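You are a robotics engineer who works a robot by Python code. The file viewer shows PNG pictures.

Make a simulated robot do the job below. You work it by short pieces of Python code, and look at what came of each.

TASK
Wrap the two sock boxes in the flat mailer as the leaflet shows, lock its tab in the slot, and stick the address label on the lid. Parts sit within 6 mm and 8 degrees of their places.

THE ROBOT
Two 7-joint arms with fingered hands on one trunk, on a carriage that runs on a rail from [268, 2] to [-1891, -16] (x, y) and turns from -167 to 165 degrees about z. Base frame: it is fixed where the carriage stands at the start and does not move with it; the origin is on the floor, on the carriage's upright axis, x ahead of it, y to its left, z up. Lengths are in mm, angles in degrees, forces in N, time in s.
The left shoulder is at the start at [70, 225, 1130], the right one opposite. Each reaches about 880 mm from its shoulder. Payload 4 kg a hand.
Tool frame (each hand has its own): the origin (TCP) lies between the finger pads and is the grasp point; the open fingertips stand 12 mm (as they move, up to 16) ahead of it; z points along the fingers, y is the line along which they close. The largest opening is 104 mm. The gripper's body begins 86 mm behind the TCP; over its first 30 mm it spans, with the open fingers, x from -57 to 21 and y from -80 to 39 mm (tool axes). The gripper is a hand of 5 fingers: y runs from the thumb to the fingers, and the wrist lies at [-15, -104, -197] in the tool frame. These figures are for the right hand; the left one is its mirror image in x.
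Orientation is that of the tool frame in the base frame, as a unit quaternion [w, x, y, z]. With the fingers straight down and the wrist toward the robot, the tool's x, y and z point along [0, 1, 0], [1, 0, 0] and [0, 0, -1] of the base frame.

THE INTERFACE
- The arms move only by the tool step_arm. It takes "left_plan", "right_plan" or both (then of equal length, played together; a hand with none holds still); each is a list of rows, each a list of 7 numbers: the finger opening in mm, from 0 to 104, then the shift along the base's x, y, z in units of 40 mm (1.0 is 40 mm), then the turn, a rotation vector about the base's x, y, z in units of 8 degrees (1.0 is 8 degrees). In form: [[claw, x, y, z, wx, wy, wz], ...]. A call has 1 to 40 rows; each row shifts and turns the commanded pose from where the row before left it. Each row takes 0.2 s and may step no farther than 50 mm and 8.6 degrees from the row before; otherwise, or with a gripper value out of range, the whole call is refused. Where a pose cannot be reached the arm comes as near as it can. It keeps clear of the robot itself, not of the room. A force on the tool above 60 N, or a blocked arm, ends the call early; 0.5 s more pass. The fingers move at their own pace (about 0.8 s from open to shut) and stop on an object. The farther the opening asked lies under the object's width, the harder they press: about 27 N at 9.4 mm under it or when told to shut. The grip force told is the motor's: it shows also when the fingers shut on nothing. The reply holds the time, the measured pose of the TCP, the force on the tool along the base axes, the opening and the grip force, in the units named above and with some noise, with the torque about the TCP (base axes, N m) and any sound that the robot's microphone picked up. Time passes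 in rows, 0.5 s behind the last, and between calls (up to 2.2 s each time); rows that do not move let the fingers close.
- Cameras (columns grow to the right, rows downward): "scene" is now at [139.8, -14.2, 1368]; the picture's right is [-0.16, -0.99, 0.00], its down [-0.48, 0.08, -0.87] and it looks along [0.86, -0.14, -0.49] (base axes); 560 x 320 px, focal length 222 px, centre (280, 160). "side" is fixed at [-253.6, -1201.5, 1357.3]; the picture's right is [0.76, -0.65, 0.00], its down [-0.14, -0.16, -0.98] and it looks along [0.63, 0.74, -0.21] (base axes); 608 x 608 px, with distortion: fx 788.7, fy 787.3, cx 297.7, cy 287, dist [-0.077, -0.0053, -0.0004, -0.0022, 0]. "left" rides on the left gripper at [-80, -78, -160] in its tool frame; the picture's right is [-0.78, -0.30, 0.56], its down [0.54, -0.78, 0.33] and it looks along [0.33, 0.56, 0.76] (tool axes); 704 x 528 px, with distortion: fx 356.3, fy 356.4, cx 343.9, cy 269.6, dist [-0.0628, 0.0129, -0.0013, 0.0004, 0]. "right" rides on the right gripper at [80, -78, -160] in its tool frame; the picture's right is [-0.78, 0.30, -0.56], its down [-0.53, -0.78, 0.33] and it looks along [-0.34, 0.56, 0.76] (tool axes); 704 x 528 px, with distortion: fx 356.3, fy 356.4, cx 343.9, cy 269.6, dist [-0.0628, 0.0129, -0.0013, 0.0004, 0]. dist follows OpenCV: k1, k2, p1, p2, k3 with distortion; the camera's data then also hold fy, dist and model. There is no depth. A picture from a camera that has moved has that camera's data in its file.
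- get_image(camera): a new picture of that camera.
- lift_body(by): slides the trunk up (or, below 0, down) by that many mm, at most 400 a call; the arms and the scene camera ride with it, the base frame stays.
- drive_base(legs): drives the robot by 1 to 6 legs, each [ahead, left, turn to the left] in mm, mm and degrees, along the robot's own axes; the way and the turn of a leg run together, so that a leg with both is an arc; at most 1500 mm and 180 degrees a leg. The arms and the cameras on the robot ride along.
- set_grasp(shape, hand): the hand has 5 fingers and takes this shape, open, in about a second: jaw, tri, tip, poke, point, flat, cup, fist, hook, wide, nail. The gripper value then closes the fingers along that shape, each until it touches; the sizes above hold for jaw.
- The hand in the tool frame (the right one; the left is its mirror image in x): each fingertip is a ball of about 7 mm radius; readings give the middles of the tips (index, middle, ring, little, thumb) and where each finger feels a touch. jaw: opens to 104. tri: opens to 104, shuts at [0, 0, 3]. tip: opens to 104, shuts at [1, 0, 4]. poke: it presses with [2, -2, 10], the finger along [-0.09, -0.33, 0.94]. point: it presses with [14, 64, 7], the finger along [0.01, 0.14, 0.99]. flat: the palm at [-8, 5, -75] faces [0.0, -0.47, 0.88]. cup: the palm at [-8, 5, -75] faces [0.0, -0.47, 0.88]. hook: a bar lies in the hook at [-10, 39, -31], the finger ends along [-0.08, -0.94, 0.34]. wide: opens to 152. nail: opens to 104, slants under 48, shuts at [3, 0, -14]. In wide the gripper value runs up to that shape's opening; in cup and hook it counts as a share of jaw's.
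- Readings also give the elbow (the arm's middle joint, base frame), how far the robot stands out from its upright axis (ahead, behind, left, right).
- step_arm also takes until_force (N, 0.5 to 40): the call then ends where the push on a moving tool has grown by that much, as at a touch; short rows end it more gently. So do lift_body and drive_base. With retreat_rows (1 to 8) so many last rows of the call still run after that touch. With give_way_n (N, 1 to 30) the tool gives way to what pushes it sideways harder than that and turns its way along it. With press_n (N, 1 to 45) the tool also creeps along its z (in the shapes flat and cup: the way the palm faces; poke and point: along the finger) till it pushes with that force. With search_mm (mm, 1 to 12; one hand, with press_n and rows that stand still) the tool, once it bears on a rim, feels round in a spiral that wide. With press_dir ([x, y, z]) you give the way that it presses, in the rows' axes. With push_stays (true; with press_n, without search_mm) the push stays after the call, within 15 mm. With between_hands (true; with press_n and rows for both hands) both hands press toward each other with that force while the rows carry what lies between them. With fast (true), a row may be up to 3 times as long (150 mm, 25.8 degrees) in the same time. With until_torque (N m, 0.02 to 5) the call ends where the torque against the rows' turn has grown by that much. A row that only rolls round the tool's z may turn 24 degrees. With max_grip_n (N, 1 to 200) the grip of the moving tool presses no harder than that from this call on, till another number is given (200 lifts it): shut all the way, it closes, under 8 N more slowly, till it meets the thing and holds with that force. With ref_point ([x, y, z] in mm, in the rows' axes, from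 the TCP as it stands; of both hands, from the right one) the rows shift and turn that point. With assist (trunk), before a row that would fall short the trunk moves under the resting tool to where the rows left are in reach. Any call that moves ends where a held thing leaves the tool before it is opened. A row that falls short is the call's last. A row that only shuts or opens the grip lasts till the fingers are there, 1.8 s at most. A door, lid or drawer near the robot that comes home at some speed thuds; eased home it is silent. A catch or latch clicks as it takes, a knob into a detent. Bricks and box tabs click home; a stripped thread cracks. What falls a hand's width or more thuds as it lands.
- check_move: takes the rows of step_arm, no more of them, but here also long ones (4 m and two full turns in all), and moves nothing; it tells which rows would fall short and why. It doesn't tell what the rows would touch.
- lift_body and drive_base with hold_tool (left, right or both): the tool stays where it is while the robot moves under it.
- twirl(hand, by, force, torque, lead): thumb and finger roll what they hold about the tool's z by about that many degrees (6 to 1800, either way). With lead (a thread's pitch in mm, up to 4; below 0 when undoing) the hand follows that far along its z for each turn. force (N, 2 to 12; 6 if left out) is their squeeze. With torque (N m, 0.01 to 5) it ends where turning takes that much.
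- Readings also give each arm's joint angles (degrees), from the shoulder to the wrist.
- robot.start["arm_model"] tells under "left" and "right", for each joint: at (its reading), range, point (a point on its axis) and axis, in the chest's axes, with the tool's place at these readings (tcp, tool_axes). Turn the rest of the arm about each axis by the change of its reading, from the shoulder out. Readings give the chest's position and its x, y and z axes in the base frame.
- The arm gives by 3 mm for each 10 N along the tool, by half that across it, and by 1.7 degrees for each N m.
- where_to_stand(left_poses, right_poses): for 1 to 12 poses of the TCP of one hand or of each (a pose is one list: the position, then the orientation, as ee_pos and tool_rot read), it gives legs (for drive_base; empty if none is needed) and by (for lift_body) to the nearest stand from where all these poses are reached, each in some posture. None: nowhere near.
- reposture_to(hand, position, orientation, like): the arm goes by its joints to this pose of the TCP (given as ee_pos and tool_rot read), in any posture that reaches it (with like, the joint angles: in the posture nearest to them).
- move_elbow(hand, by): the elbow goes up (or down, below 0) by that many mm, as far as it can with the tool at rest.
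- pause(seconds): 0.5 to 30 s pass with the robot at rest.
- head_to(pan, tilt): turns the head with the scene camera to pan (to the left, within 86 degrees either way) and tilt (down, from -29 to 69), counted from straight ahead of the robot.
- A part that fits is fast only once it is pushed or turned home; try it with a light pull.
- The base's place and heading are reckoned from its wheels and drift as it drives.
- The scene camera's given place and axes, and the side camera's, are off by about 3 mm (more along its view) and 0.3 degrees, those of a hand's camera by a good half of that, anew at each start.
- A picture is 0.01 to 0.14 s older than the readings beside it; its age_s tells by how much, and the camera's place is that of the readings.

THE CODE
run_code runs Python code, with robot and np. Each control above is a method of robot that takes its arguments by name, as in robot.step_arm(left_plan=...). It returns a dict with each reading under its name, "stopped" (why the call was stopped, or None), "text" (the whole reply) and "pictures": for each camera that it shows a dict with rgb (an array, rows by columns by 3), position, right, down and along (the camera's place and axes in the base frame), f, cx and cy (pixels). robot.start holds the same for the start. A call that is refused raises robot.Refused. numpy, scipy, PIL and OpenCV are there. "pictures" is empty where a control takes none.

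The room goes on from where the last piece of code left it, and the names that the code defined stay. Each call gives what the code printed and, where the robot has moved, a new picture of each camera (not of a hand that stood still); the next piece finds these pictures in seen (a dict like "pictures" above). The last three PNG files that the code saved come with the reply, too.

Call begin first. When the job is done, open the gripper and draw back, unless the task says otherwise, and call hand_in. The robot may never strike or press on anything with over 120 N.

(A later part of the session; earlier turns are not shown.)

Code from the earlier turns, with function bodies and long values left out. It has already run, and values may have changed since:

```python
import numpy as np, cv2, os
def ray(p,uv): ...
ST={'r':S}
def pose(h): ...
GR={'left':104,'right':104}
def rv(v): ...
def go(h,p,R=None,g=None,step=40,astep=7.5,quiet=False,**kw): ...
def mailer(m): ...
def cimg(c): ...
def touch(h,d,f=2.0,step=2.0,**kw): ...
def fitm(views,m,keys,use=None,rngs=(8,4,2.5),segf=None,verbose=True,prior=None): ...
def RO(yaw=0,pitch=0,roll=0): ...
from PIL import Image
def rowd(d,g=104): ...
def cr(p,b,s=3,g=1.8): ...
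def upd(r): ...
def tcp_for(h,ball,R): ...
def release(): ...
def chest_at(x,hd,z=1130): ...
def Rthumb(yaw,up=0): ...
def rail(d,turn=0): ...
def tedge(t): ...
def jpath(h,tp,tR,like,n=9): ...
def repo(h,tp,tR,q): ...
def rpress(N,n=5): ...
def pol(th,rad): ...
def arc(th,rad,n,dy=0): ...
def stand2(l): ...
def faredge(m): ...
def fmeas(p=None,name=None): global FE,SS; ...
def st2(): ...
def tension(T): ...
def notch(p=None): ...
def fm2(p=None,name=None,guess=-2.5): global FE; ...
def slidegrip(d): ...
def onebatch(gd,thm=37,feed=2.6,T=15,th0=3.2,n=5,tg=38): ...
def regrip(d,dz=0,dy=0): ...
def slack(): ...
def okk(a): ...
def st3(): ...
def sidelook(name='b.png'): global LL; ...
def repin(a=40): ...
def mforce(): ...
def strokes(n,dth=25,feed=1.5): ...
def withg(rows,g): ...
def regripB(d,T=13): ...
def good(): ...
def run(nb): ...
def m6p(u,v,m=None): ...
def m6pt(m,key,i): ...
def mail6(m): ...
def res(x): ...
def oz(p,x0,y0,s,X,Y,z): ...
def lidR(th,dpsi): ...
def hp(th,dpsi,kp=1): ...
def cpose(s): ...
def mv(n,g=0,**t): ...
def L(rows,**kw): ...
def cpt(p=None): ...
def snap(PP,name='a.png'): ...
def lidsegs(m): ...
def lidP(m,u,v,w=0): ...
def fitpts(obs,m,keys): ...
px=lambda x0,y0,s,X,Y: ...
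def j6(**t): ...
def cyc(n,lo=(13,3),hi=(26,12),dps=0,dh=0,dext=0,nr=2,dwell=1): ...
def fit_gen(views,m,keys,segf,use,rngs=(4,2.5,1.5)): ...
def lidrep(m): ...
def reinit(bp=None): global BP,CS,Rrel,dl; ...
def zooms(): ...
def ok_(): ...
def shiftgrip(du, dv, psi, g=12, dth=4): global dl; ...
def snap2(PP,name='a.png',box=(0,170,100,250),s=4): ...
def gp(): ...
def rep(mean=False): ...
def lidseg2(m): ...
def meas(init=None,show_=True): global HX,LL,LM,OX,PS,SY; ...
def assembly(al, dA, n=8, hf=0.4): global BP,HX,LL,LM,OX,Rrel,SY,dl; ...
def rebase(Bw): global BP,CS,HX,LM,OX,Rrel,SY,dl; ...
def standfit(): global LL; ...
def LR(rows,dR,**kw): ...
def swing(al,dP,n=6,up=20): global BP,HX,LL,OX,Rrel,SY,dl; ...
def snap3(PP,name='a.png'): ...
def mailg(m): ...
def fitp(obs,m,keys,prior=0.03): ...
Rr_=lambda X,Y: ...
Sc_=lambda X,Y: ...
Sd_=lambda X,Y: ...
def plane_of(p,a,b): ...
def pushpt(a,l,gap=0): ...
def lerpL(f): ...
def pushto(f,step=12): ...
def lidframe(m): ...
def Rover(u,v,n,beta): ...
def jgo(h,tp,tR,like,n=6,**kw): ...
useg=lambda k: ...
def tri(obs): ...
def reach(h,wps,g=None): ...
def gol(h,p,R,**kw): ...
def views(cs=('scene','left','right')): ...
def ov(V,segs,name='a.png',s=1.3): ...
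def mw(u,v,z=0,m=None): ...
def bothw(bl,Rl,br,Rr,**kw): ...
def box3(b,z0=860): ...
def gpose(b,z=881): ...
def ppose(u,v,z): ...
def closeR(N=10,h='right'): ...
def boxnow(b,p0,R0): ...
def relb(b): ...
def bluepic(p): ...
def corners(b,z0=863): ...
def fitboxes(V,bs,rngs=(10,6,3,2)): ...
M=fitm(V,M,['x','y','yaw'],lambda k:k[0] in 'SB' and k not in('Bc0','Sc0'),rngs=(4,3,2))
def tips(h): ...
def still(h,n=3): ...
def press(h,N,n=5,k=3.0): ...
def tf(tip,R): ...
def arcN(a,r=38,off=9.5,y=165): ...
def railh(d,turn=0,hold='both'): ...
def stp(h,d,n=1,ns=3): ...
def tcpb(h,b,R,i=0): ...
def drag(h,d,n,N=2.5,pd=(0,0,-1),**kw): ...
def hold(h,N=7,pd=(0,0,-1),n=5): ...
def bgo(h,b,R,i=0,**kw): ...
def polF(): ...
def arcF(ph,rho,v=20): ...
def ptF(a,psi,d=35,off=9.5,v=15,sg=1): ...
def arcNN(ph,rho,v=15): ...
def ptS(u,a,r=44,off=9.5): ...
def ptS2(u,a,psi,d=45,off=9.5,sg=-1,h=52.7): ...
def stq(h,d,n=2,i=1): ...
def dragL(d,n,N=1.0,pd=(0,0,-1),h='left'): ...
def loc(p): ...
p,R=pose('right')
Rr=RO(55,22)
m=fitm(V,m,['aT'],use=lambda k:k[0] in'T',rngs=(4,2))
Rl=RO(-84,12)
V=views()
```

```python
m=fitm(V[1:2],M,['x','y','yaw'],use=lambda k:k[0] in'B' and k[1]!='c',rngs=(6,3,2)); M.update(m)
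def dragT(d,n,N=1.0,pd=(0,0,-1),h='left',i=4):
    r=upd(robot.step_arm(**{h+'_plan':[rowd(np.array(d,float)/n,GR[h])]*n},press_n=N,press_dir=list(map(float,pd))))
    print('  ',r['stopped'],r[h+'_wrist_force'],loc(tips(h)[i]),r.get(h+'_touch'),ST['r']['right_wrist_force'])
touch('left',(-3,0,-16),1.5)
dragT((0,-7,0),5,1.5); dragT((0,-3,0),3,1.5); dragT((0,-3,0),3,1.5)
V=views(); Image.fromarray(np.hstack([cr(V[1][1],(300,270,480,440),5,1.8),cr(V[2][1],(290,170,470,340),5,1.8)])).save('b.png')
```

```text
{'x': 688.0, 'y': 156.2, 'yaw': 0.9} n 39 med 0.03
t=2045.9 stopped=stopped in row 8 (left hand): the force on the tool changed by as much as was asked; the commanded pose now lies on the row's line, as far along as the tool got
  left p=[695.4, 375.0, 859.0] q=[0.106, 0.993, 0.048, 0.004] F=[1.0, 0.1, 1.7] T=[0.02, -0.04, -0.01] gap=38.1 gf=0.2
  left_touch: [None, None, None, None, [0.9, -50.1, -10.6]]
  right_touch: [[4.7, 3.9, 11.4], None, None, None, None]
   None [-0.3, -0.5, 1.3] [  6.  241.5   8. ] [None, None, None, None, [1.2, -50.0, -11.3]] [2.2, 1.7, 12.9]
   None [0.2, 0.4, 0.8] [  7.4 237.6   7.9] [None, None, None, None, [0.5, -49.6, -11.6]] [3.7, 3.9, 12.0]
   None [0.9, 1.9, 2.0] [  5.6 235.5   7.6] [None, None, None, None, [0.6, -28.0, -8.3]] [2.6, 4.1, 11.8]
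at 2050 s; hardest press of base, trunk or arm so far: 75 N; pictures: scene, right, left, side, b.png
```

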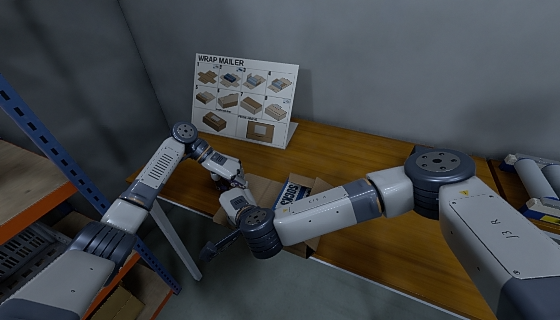

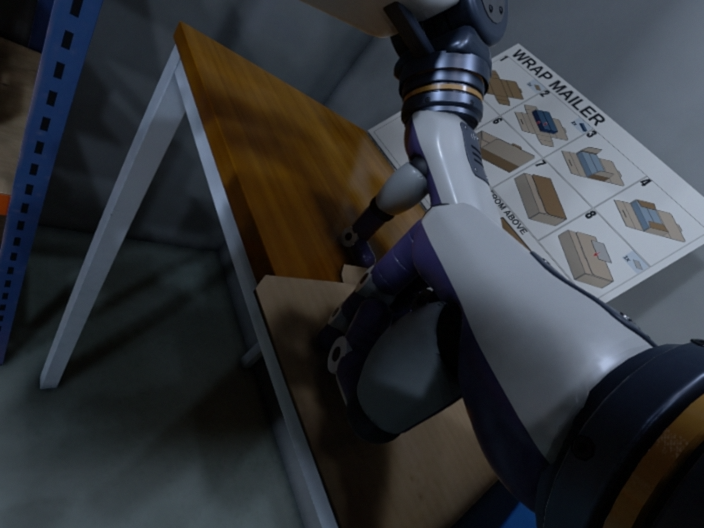

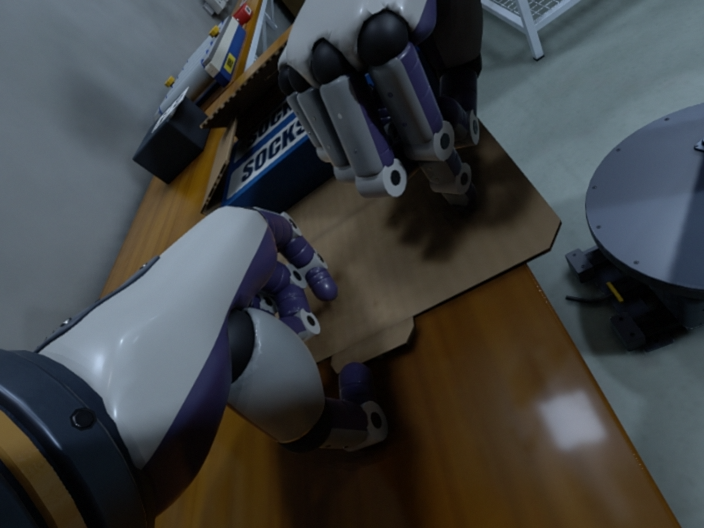

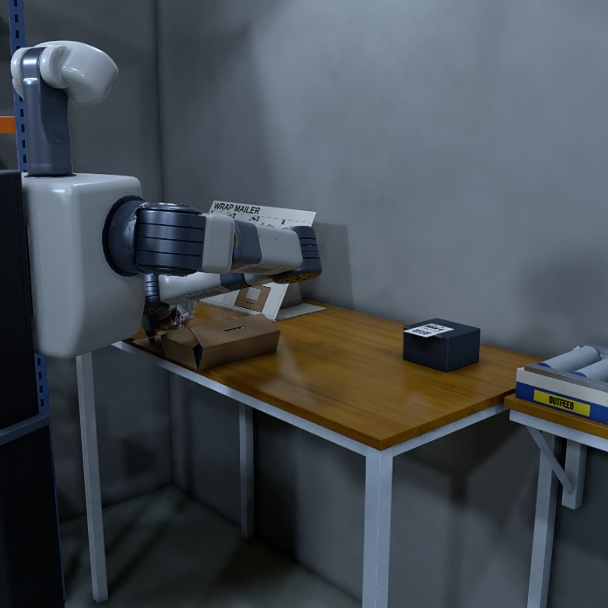

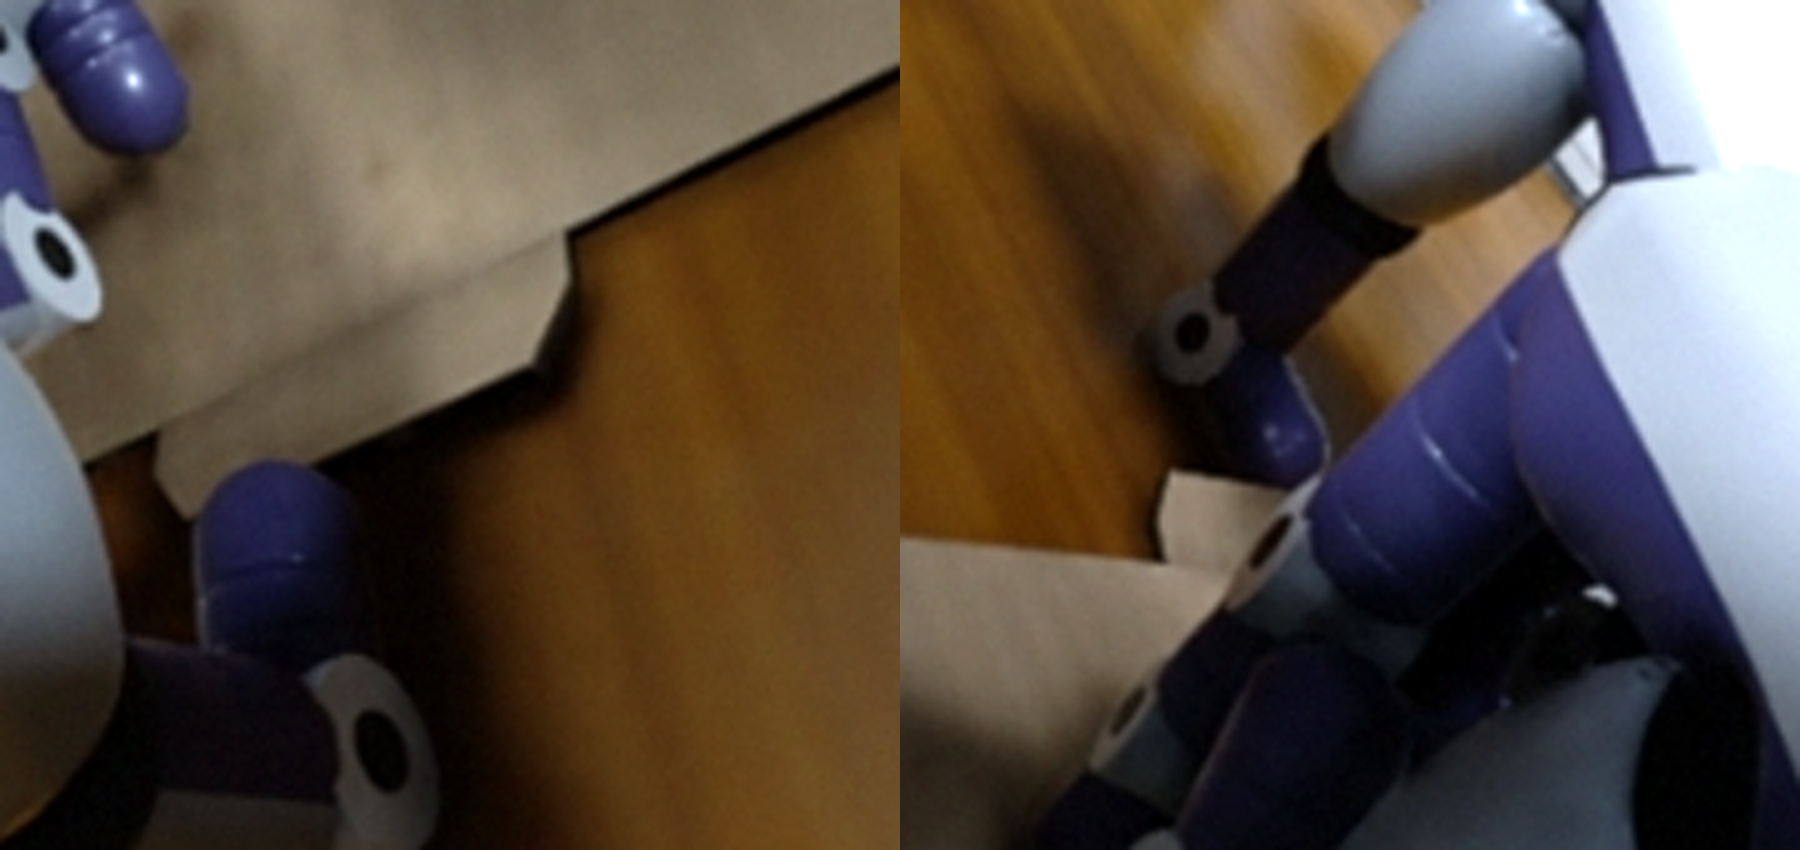

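```python
F=stq('left',(0,-1.5,2.5),3,i=4)
F=stq('left',(0,-2,3),3,i=4)
F=stq('left',(0,-3,2.5),3,i=4)
F=stq('left',(0,-3,1),3,i=4)
V=views(); Image.fromarray(np.hstack([cr(V[1][1],(300,270,480,440),5,1.8),cr(V[2][1],(290,170,470,340),5,1.8)])).save('b.png')
```

```text
[ 0.4  1.3 -1.1] [  4.4 234.7   9. ] [None, None, None, None, [-7.7, -22.0, -9.1]]
   [-0.8  1.9 -2.8] [  4.7 231.1  11.7] [None, None, None, None, [-9.0, -21.8, -9.0]]
   [-0.1  1.9 -3.2] [  4.  230.2  14.6] [None, None, None, None, [-9.9, -21.8, -8.9]]
   [ 0.7  4.5 -1.6] [  4.6 225.4  16.6] [None, None, None, None, [-9.0, -21.8, -8.6]]
at 2058 s; hardest press of base, trunk or arm so far: 75 N; pictures: scene, left, side, b.png
```

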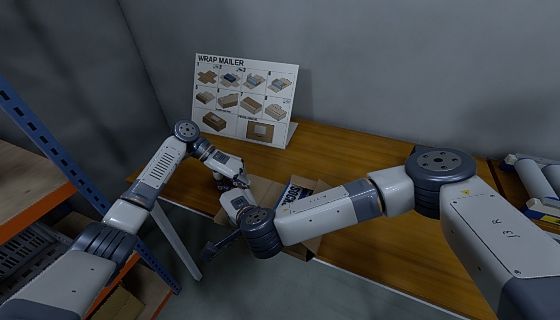

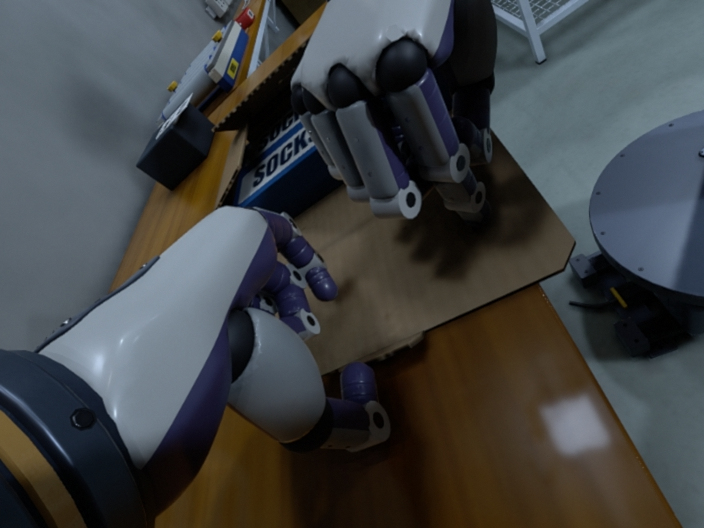

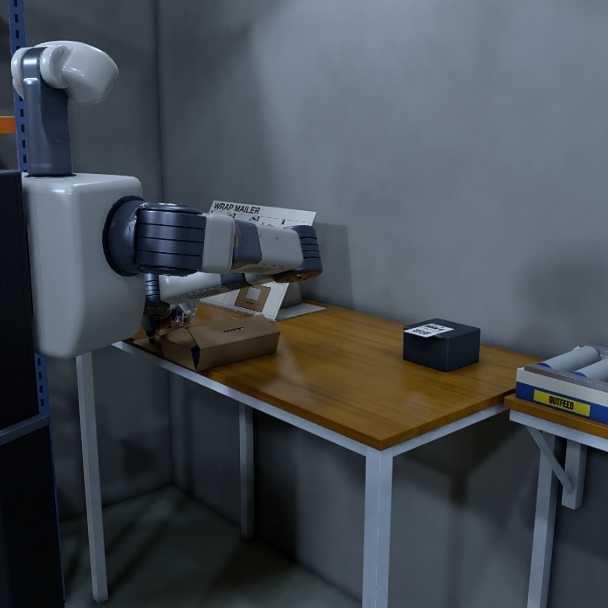

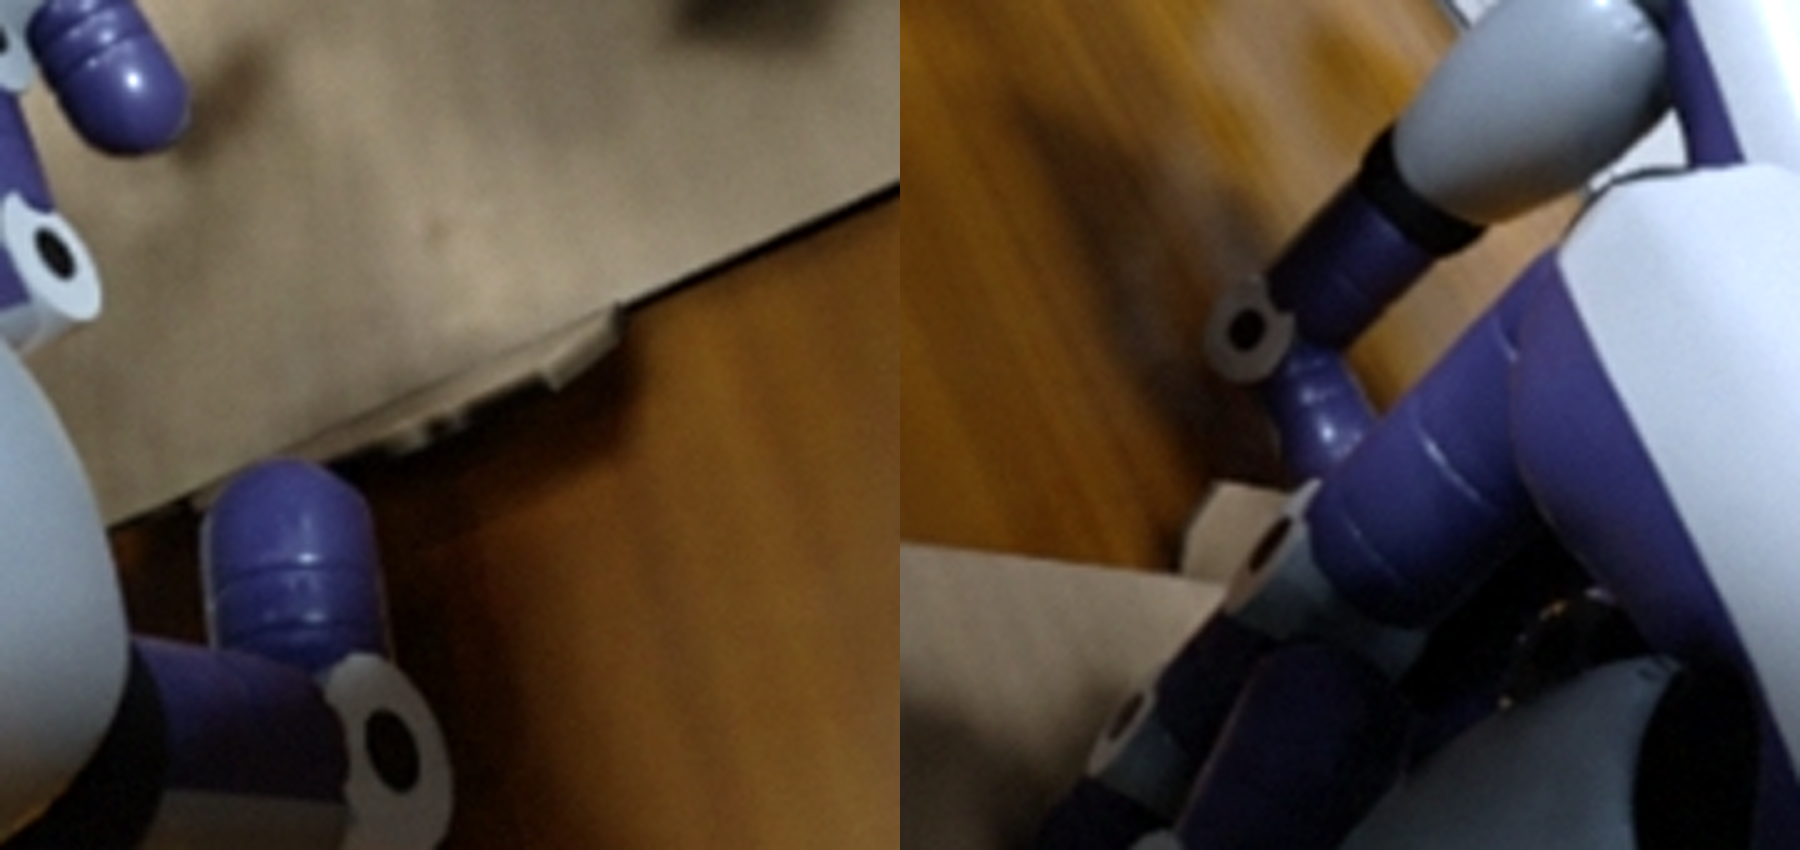

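```python
hold('right',17,n=6)
for d in((0,-3.5,1.2),(0,-3.5,0.8),(0,-3.5,0.3)):
    F=stq('left',d,3,i=4)
V=views(); Image.fromarray(np.hstack([cr(V[1][1],(300,270,480,440),5,1.8),cr(V[2][1],(290,170,470,340),5,1.8)])).save('b.png')
m=fitm(V[1:2],M,['x','y','yaw'],use=lambda k:k[0] in'B' and k[1]!='c',rngs=(10,5,2))
```

```text
hold right None [1.5, -2.7, 18.0] [609.7 320.  868.5]
   [-0.9  4.8  0.4] [  4.2 221.2  18.4] [None, None, None, None, [-7.5, -21.4, -8.7]]
   [-0.3  3.9  0.7] [  5.6 217.3  20.3] [None, None, None, None, [-7.4, -21.5, -7.9]]
   [0.3 3.8 0.7] [  4.7 213.9  19.7] [None, None, None, None, [-2.4, -22.8, -7.0]]
{'x': 682.1, 'y': 148.8, 'yaw': -0.6} n 37 med 0.08
at 2066 s; hardest press of base, trunk or arm so far: 75 N; pictures: scene, left, side, b.png
```

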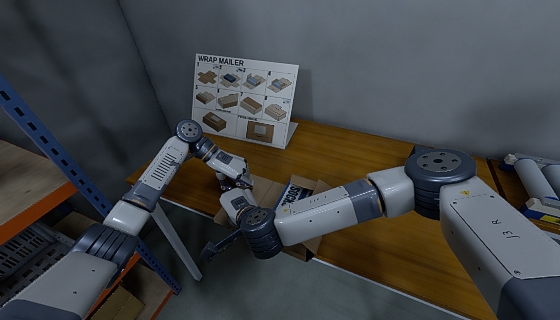

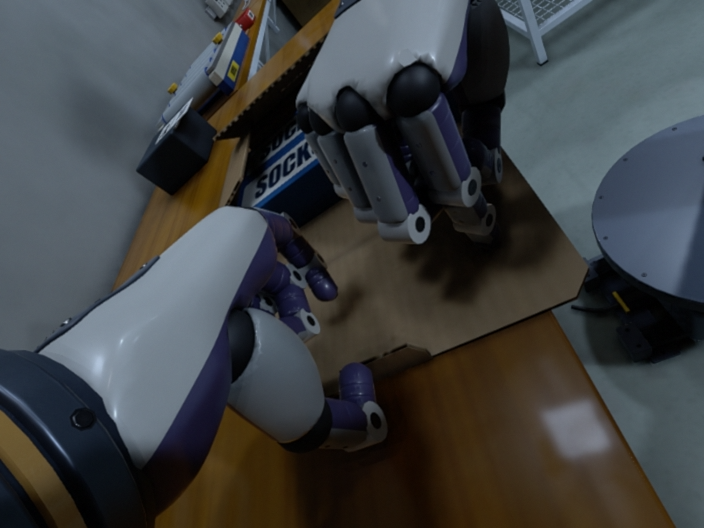

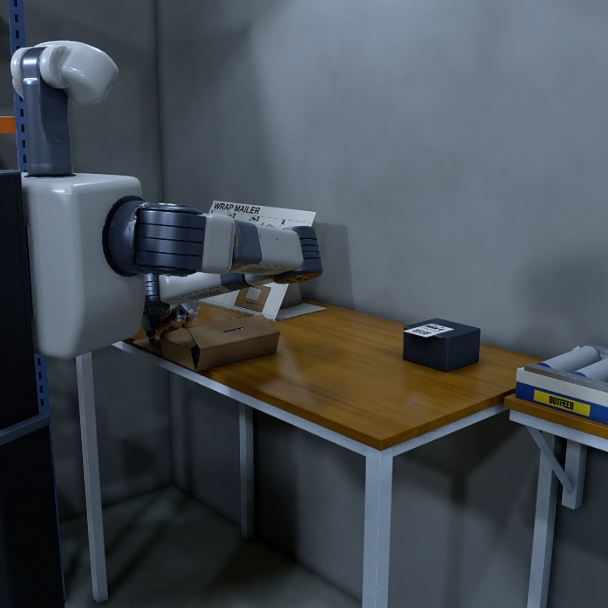

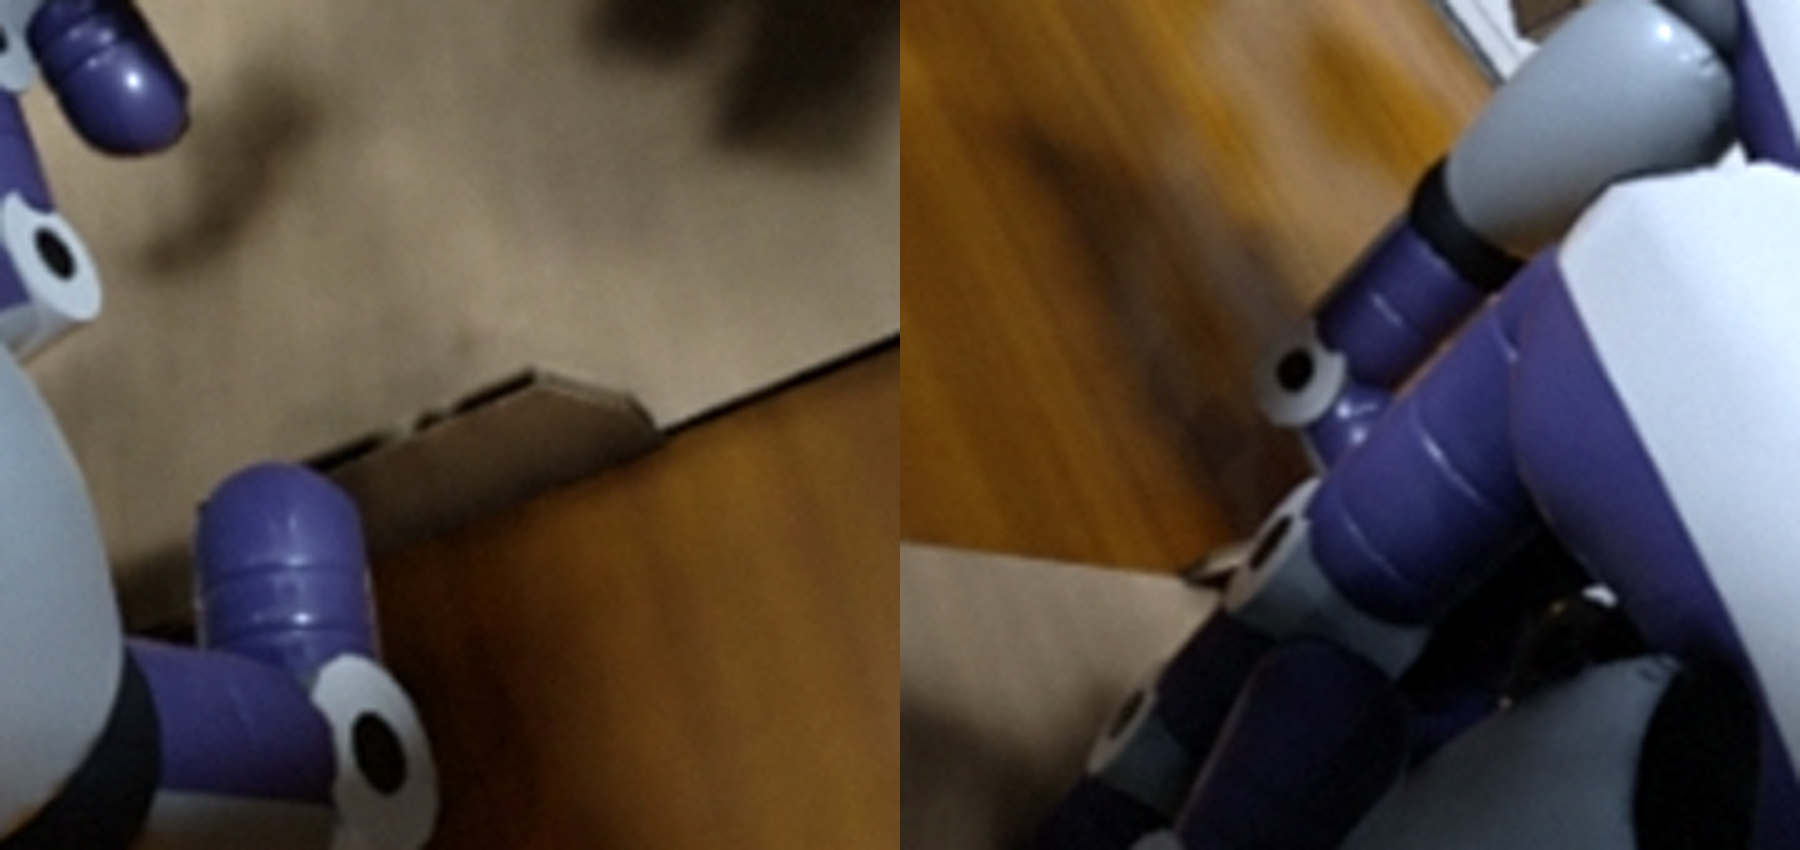

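```python
TB=tips('left')[4].copy(); print(TB)
F=stq('left',(0,12,0),4,i=4); F=stq('left',(0,14,0),3,i=4)
V=views()
m=fitm(V[1:2],M,['x','y','yaw'],use=lambda k:k[0] in'B' and k[1]!='c',rngs=(10,5,2))
Image.fromarray(np.hstack([cr(V[1][1],(300,250,480,420),5,1.8),cr(V[2][1],(290,170,470,340),5,1.8)])).save('b.png')
ov(V[1:],list(mailer({**m,'aT':80}).values()))
```

```text
[689.3 370.1 879.7]
   [-0.1  0.2 -0.1] [  4.3 226.5  17.6] [None, None, None, None, [-2.4, -22.8, -7.0]]
   [ 0.3 -0.1  0.1] [  5.9 241.3  16.8] [None, None, None, None, [-2.4, -22.8, -7.0]]
{'x': 682.1, 'y': 150.1, 'yaw': -1.0} n 37 med 0.09
at 2071 s; hardest press of base, trunk or arm so far: 75 N; pictures: scene, left, side, b.png, a.png
```

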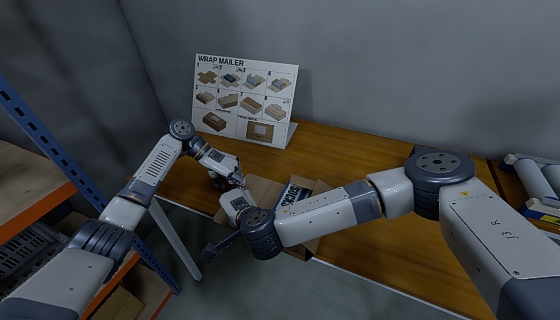

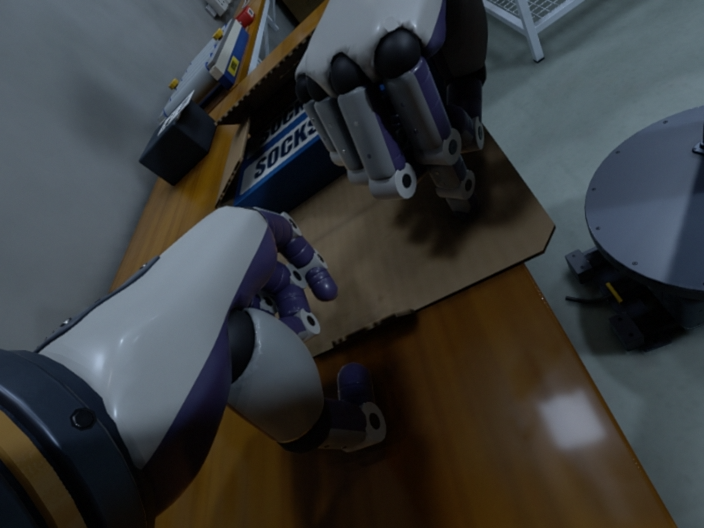

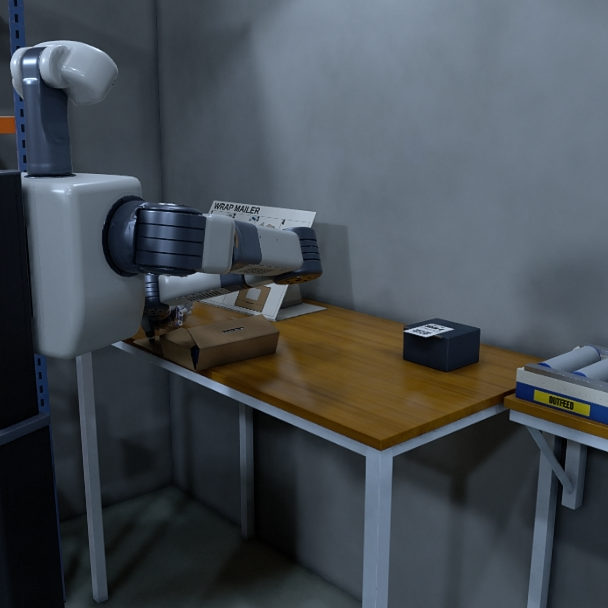

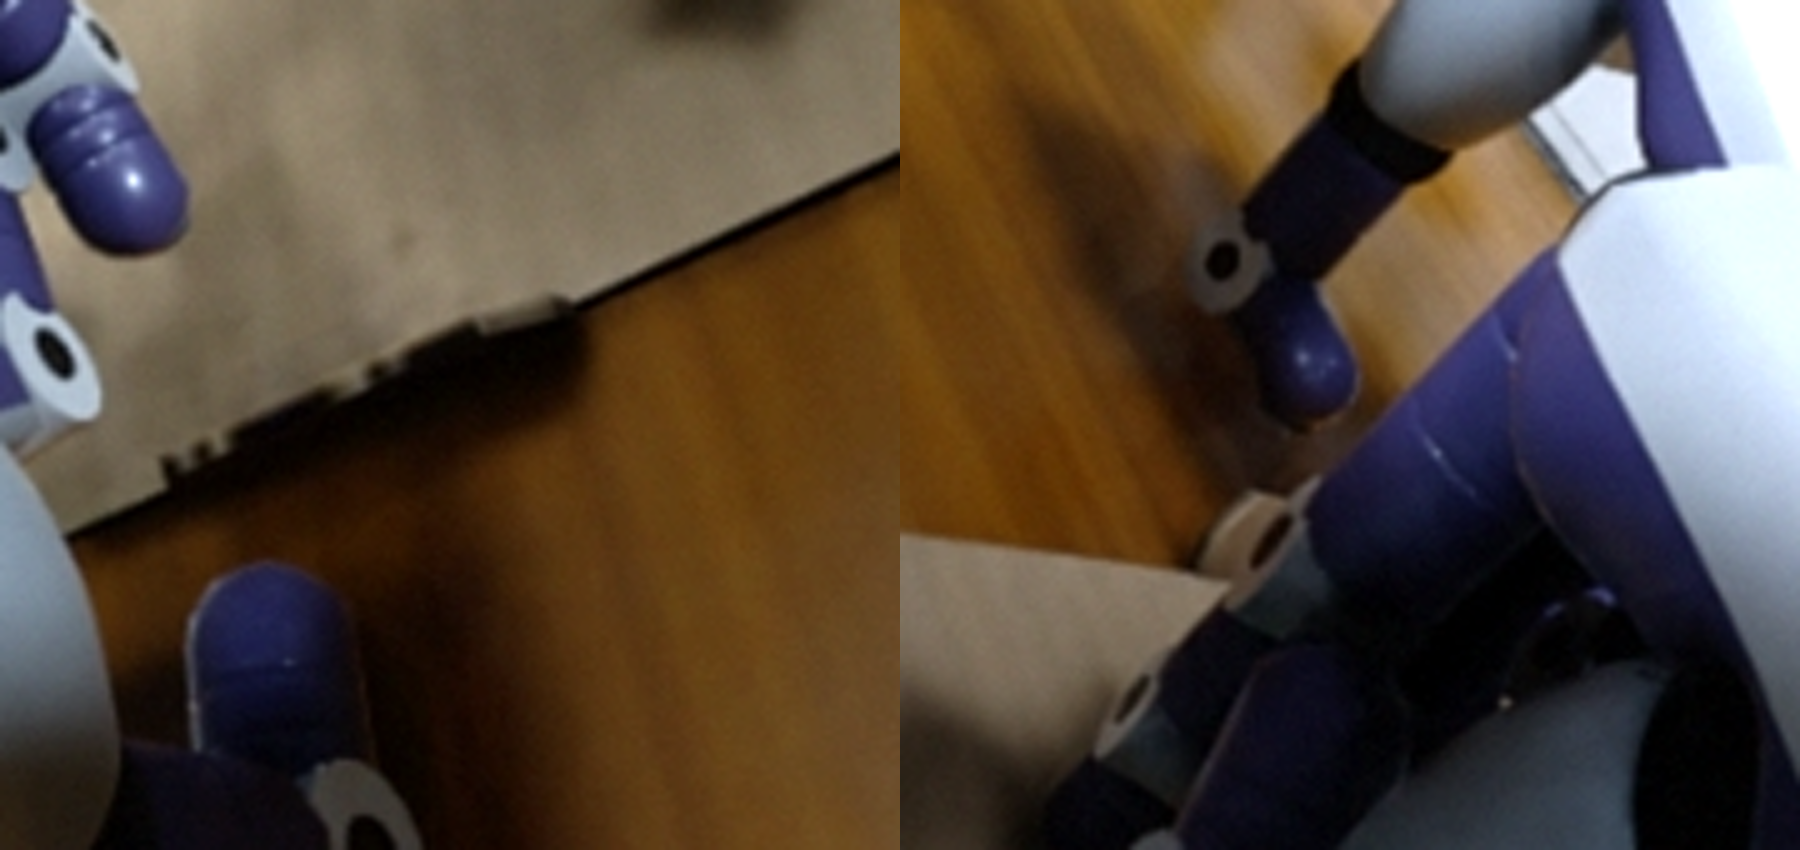

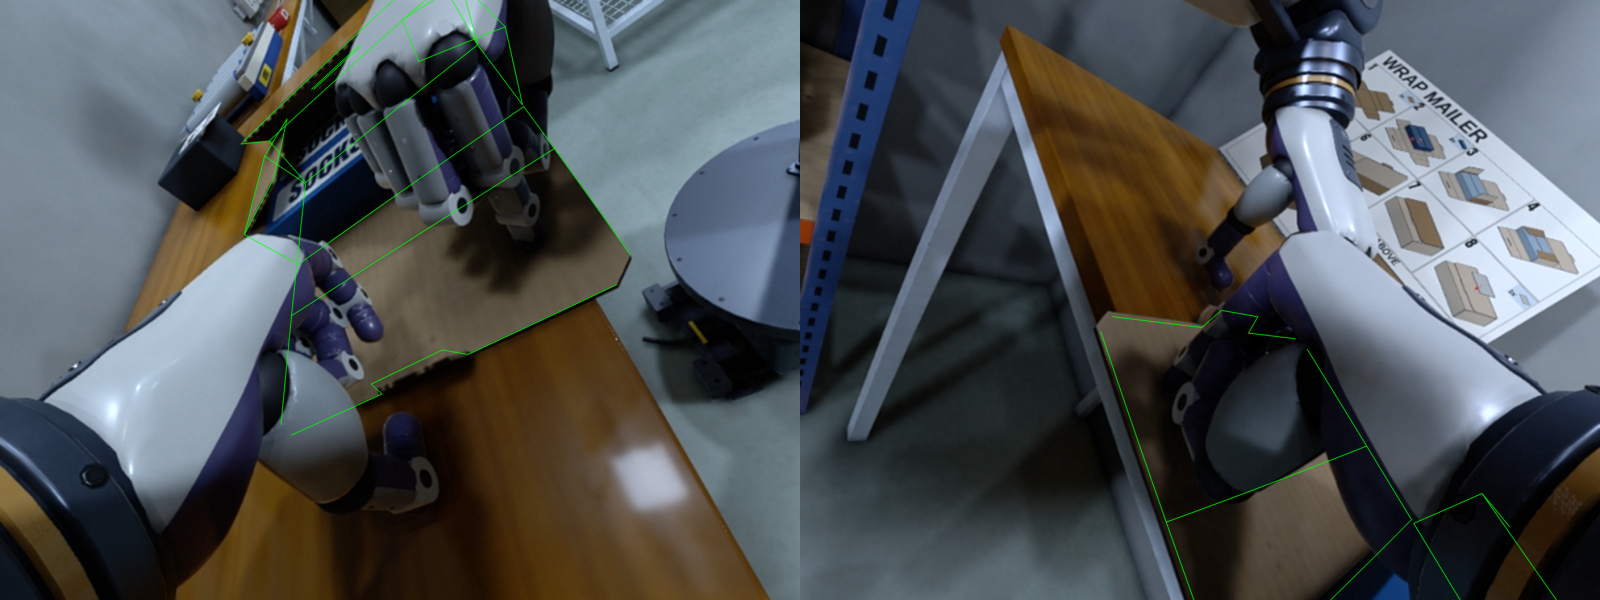

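```python
M.update(m)
def tabang(p,x0,y0,s,X,Y,X2,Y2):
    # (X,Y): point on the tab's tip edge (inner face); (X2,Y2): point on the lid's top edge near the tab
    h=loc(oz(p,x0,y0,s,X2,Y2,863.2)); o,d=ray(p,(x0+X/s-.5,y0+Y/s-.5)); Rm=rv([0,0,-M['yaw']]); o=Rm@(o-mw(0,0,0)); d=Rm@d
    out=[]
    for L_ in(14,15.3,17):
        c=np.array([h[1],3.2]); a=d[1:]@d[1:]; b=2*d[1:]@(o[1:]-c); cc=(o[1:]-c)@(o[1:]-c)-L_**2; t=(-b-np.sqrt(max(b*b-4*a*cc,0)))/2/a; q=o[1:]+t*d[1:]-c
        out.append(round(float(np.degrees(np.arctan2(q[1],q[0]))),1))
    print('edge',h,'tab',out,'u',(o+t*d)[0].round(1))
tabang(V[1][1],300,250,5,472,320,600,290)
bgo('left',mw(6,228,18),Rl,i=4,step=4)
for b in((6,221,18),(6,217,17.5),(6,214,16.5)):
    F=bgo('left',mw(*b),Rl,i=4,step=2)
p1=cimg('left')
F=stq('left',(0,12,2),4,i=4); F=stq('left',(0,16,0),3,i=4)
V=views()
m=fitm(V[1:2],M,['x','y','yaw'],use=lambda k:k[0] in'B' and k[1]!='c',rngs=(10,5,2))
Image.fromarray(np.hstack([cr(V[1][1],(300,250,480,420),5,1.8),cr(p1,(300,270,480,440),5,1.8)])).save('b.png')
```

```text
edge [-29.8 215.1   3.2] tab [66.2, 65.2, 64.1] u -22.1
   None [-0.2  1.6  1.3] [692.3 378.7 878.5] [None, None, None, None, [-2.0, -21.0, -11.4]]
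   None [1.8 3.7 0.8] [691.2 371.2 877.8] [None, None, None, None, [-4.6, -22.2, -7.9]]
   None [0.1 4.4 0.6] [691.6 366.6 878.3] [None, None, None, None, [-0.2, -21.4, -6.9]]
   None [-1.1  3.8  2.7] [693.7 364.1 877.1] [None, None, None, None, [1.1, -21.4, -7.1]]
   [-0.1 -0.1  0.2] [  6.9 224.2  17.7] [None, None, None, None, [1.1, -21.4, -7.1]]
   [-0.1 -0.1 -0.5] [  6.8 239.6  19.2] [None, None, None, None, [1.1, -21.4, -7.1]]
{'x': 680.9, 'y': 150.2, 'yaw': -1.2} n 35 med 0.07
at 2084 s; hardest press of base, trunk or arm so far: 75 N; pictures: scene, left, side, b.png
```

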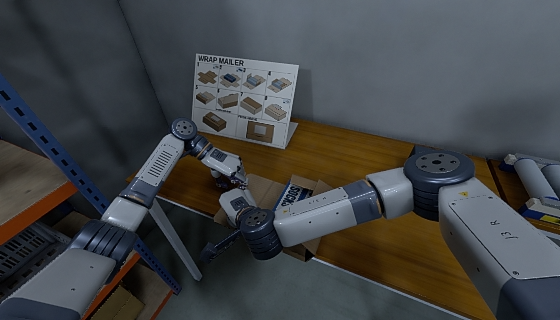

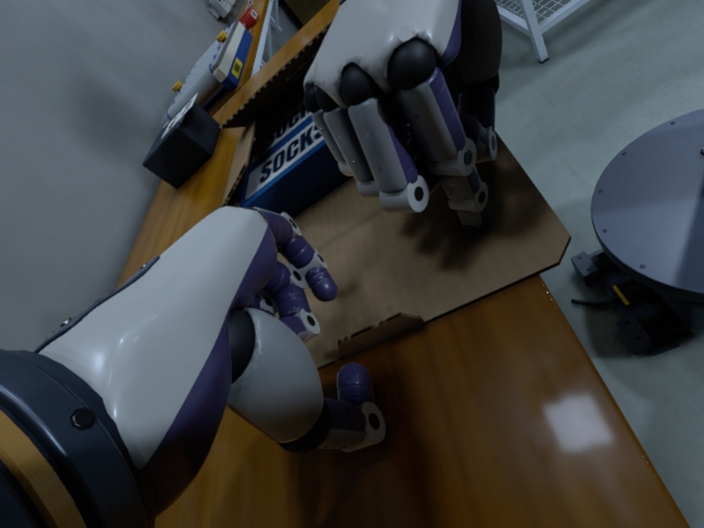

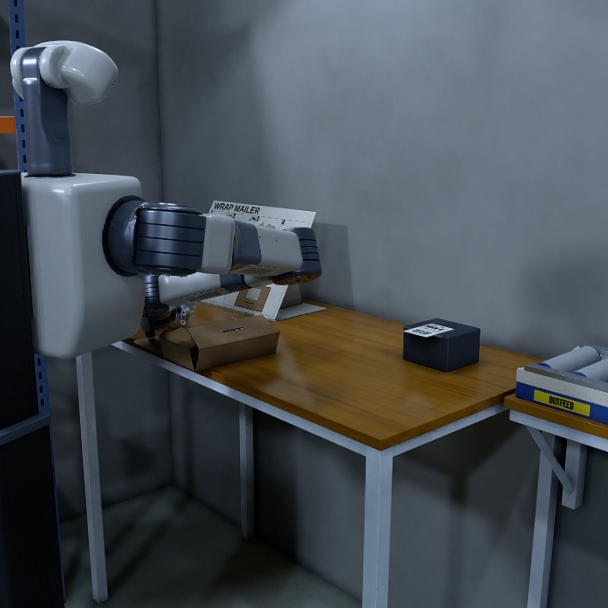

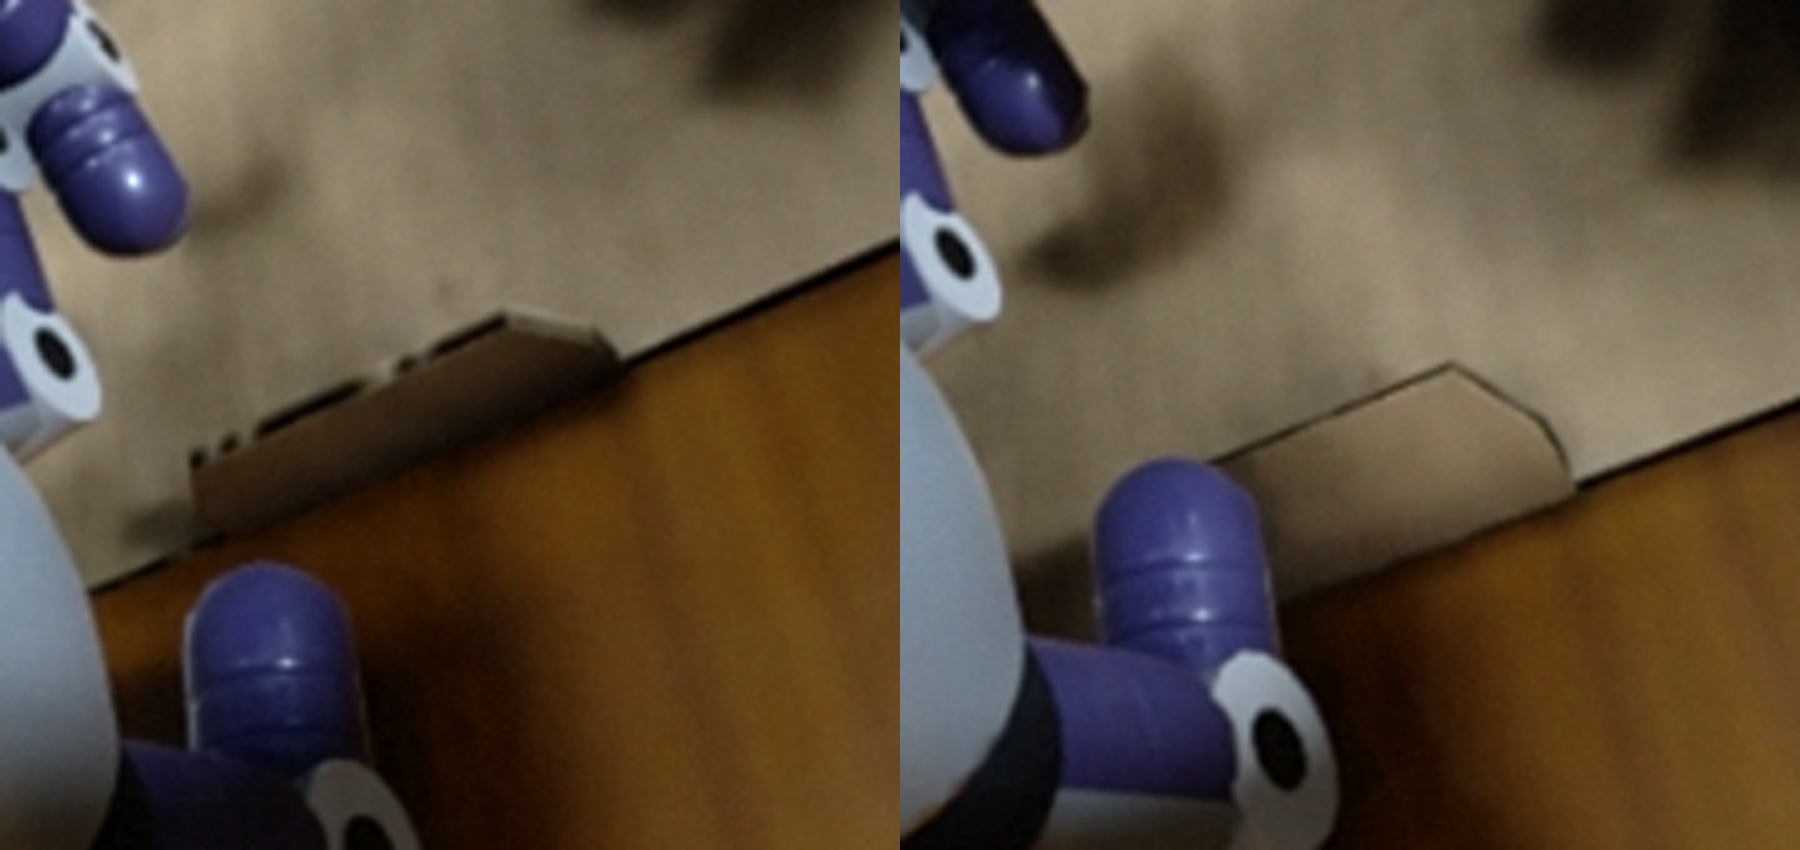

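```python
def tabang(p,x0,y0,s,X,Y,X2,Y2):
    h=loc(oz(p,x0,y0,s,X2,Y2,863.2)); o,d=ray(p,(x0+X/s-.5,y0+Y/s-.5)); Rm=rv([0,0,-M['yaw']]); o=Rm@(o-mw(0,0,0)); d=Rm@d
    out=[]
    for L_ in(14,15.3,17):
        c=np.array([h[1],1.7]); a=d[1:]@d[1:]; b=2*d[1:]@(o[1:]-c); cc=(o[1:]-c)@(o[1:]-c)-L_**2; t=(-b-np.sqrt(max(b*b-4*a*cc,0)))/2/a; q=o[1:]+t*d[1:]-c
        out.append(round(float(np.degrees(np.arctan2(q[1],q[0]))),1))
    print('edge',h,'tab',out,'u',(o+t*d)[0].round(1),'cam',o.round(0))
M.update(m)
tabang(V[1][1],300,250,5,480,326,660,338)
tabang(p1,300,270,5,530,372,720,466)
# second view: right hand lifts off, left camera goes behind the tab
p,R=pose('right'); go('right',p+[0,0,30],R,step=8,quiet=True)
gol('right',tcp_for('right',mw(-30,20,150),RO(60,20)),RO(60,20),quiet=True)
gol('left',mw(10,230,70),Rl,quiet=True)
gol('left',mw(70,200,75),RO(-20,15),quiet=True); still('left',3)
V=views()
m=fitm(V,M,['x','y','yaw'],use=lambda k:k[0] in'B' and k[1]!='c',rngs=(10,5,2)); M.update(m); M['aT']=88
ov(V,list(mailer(M).values())); print(V[1][1]['position'])
```

```text
edge [-31.5 214.6   3.2] tab [97.1, 92.8, 88.4] u -19.7 cam [-82. 309. 152.]
edge [-31.3 213.1   3.2] tab [149.9, 135.0, 120.3] u -21.0 cam [-81. 282. 150.]
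{'x': 680.1, 'y': 151.6, 'yaw': -1.2} n 172 med 0.46
[ 622.1  312.7 1071. ]
at 2092 s; hardest press of base, trunk or arm so far: 75 N; pictures: scene, right, left, side, a.png
```

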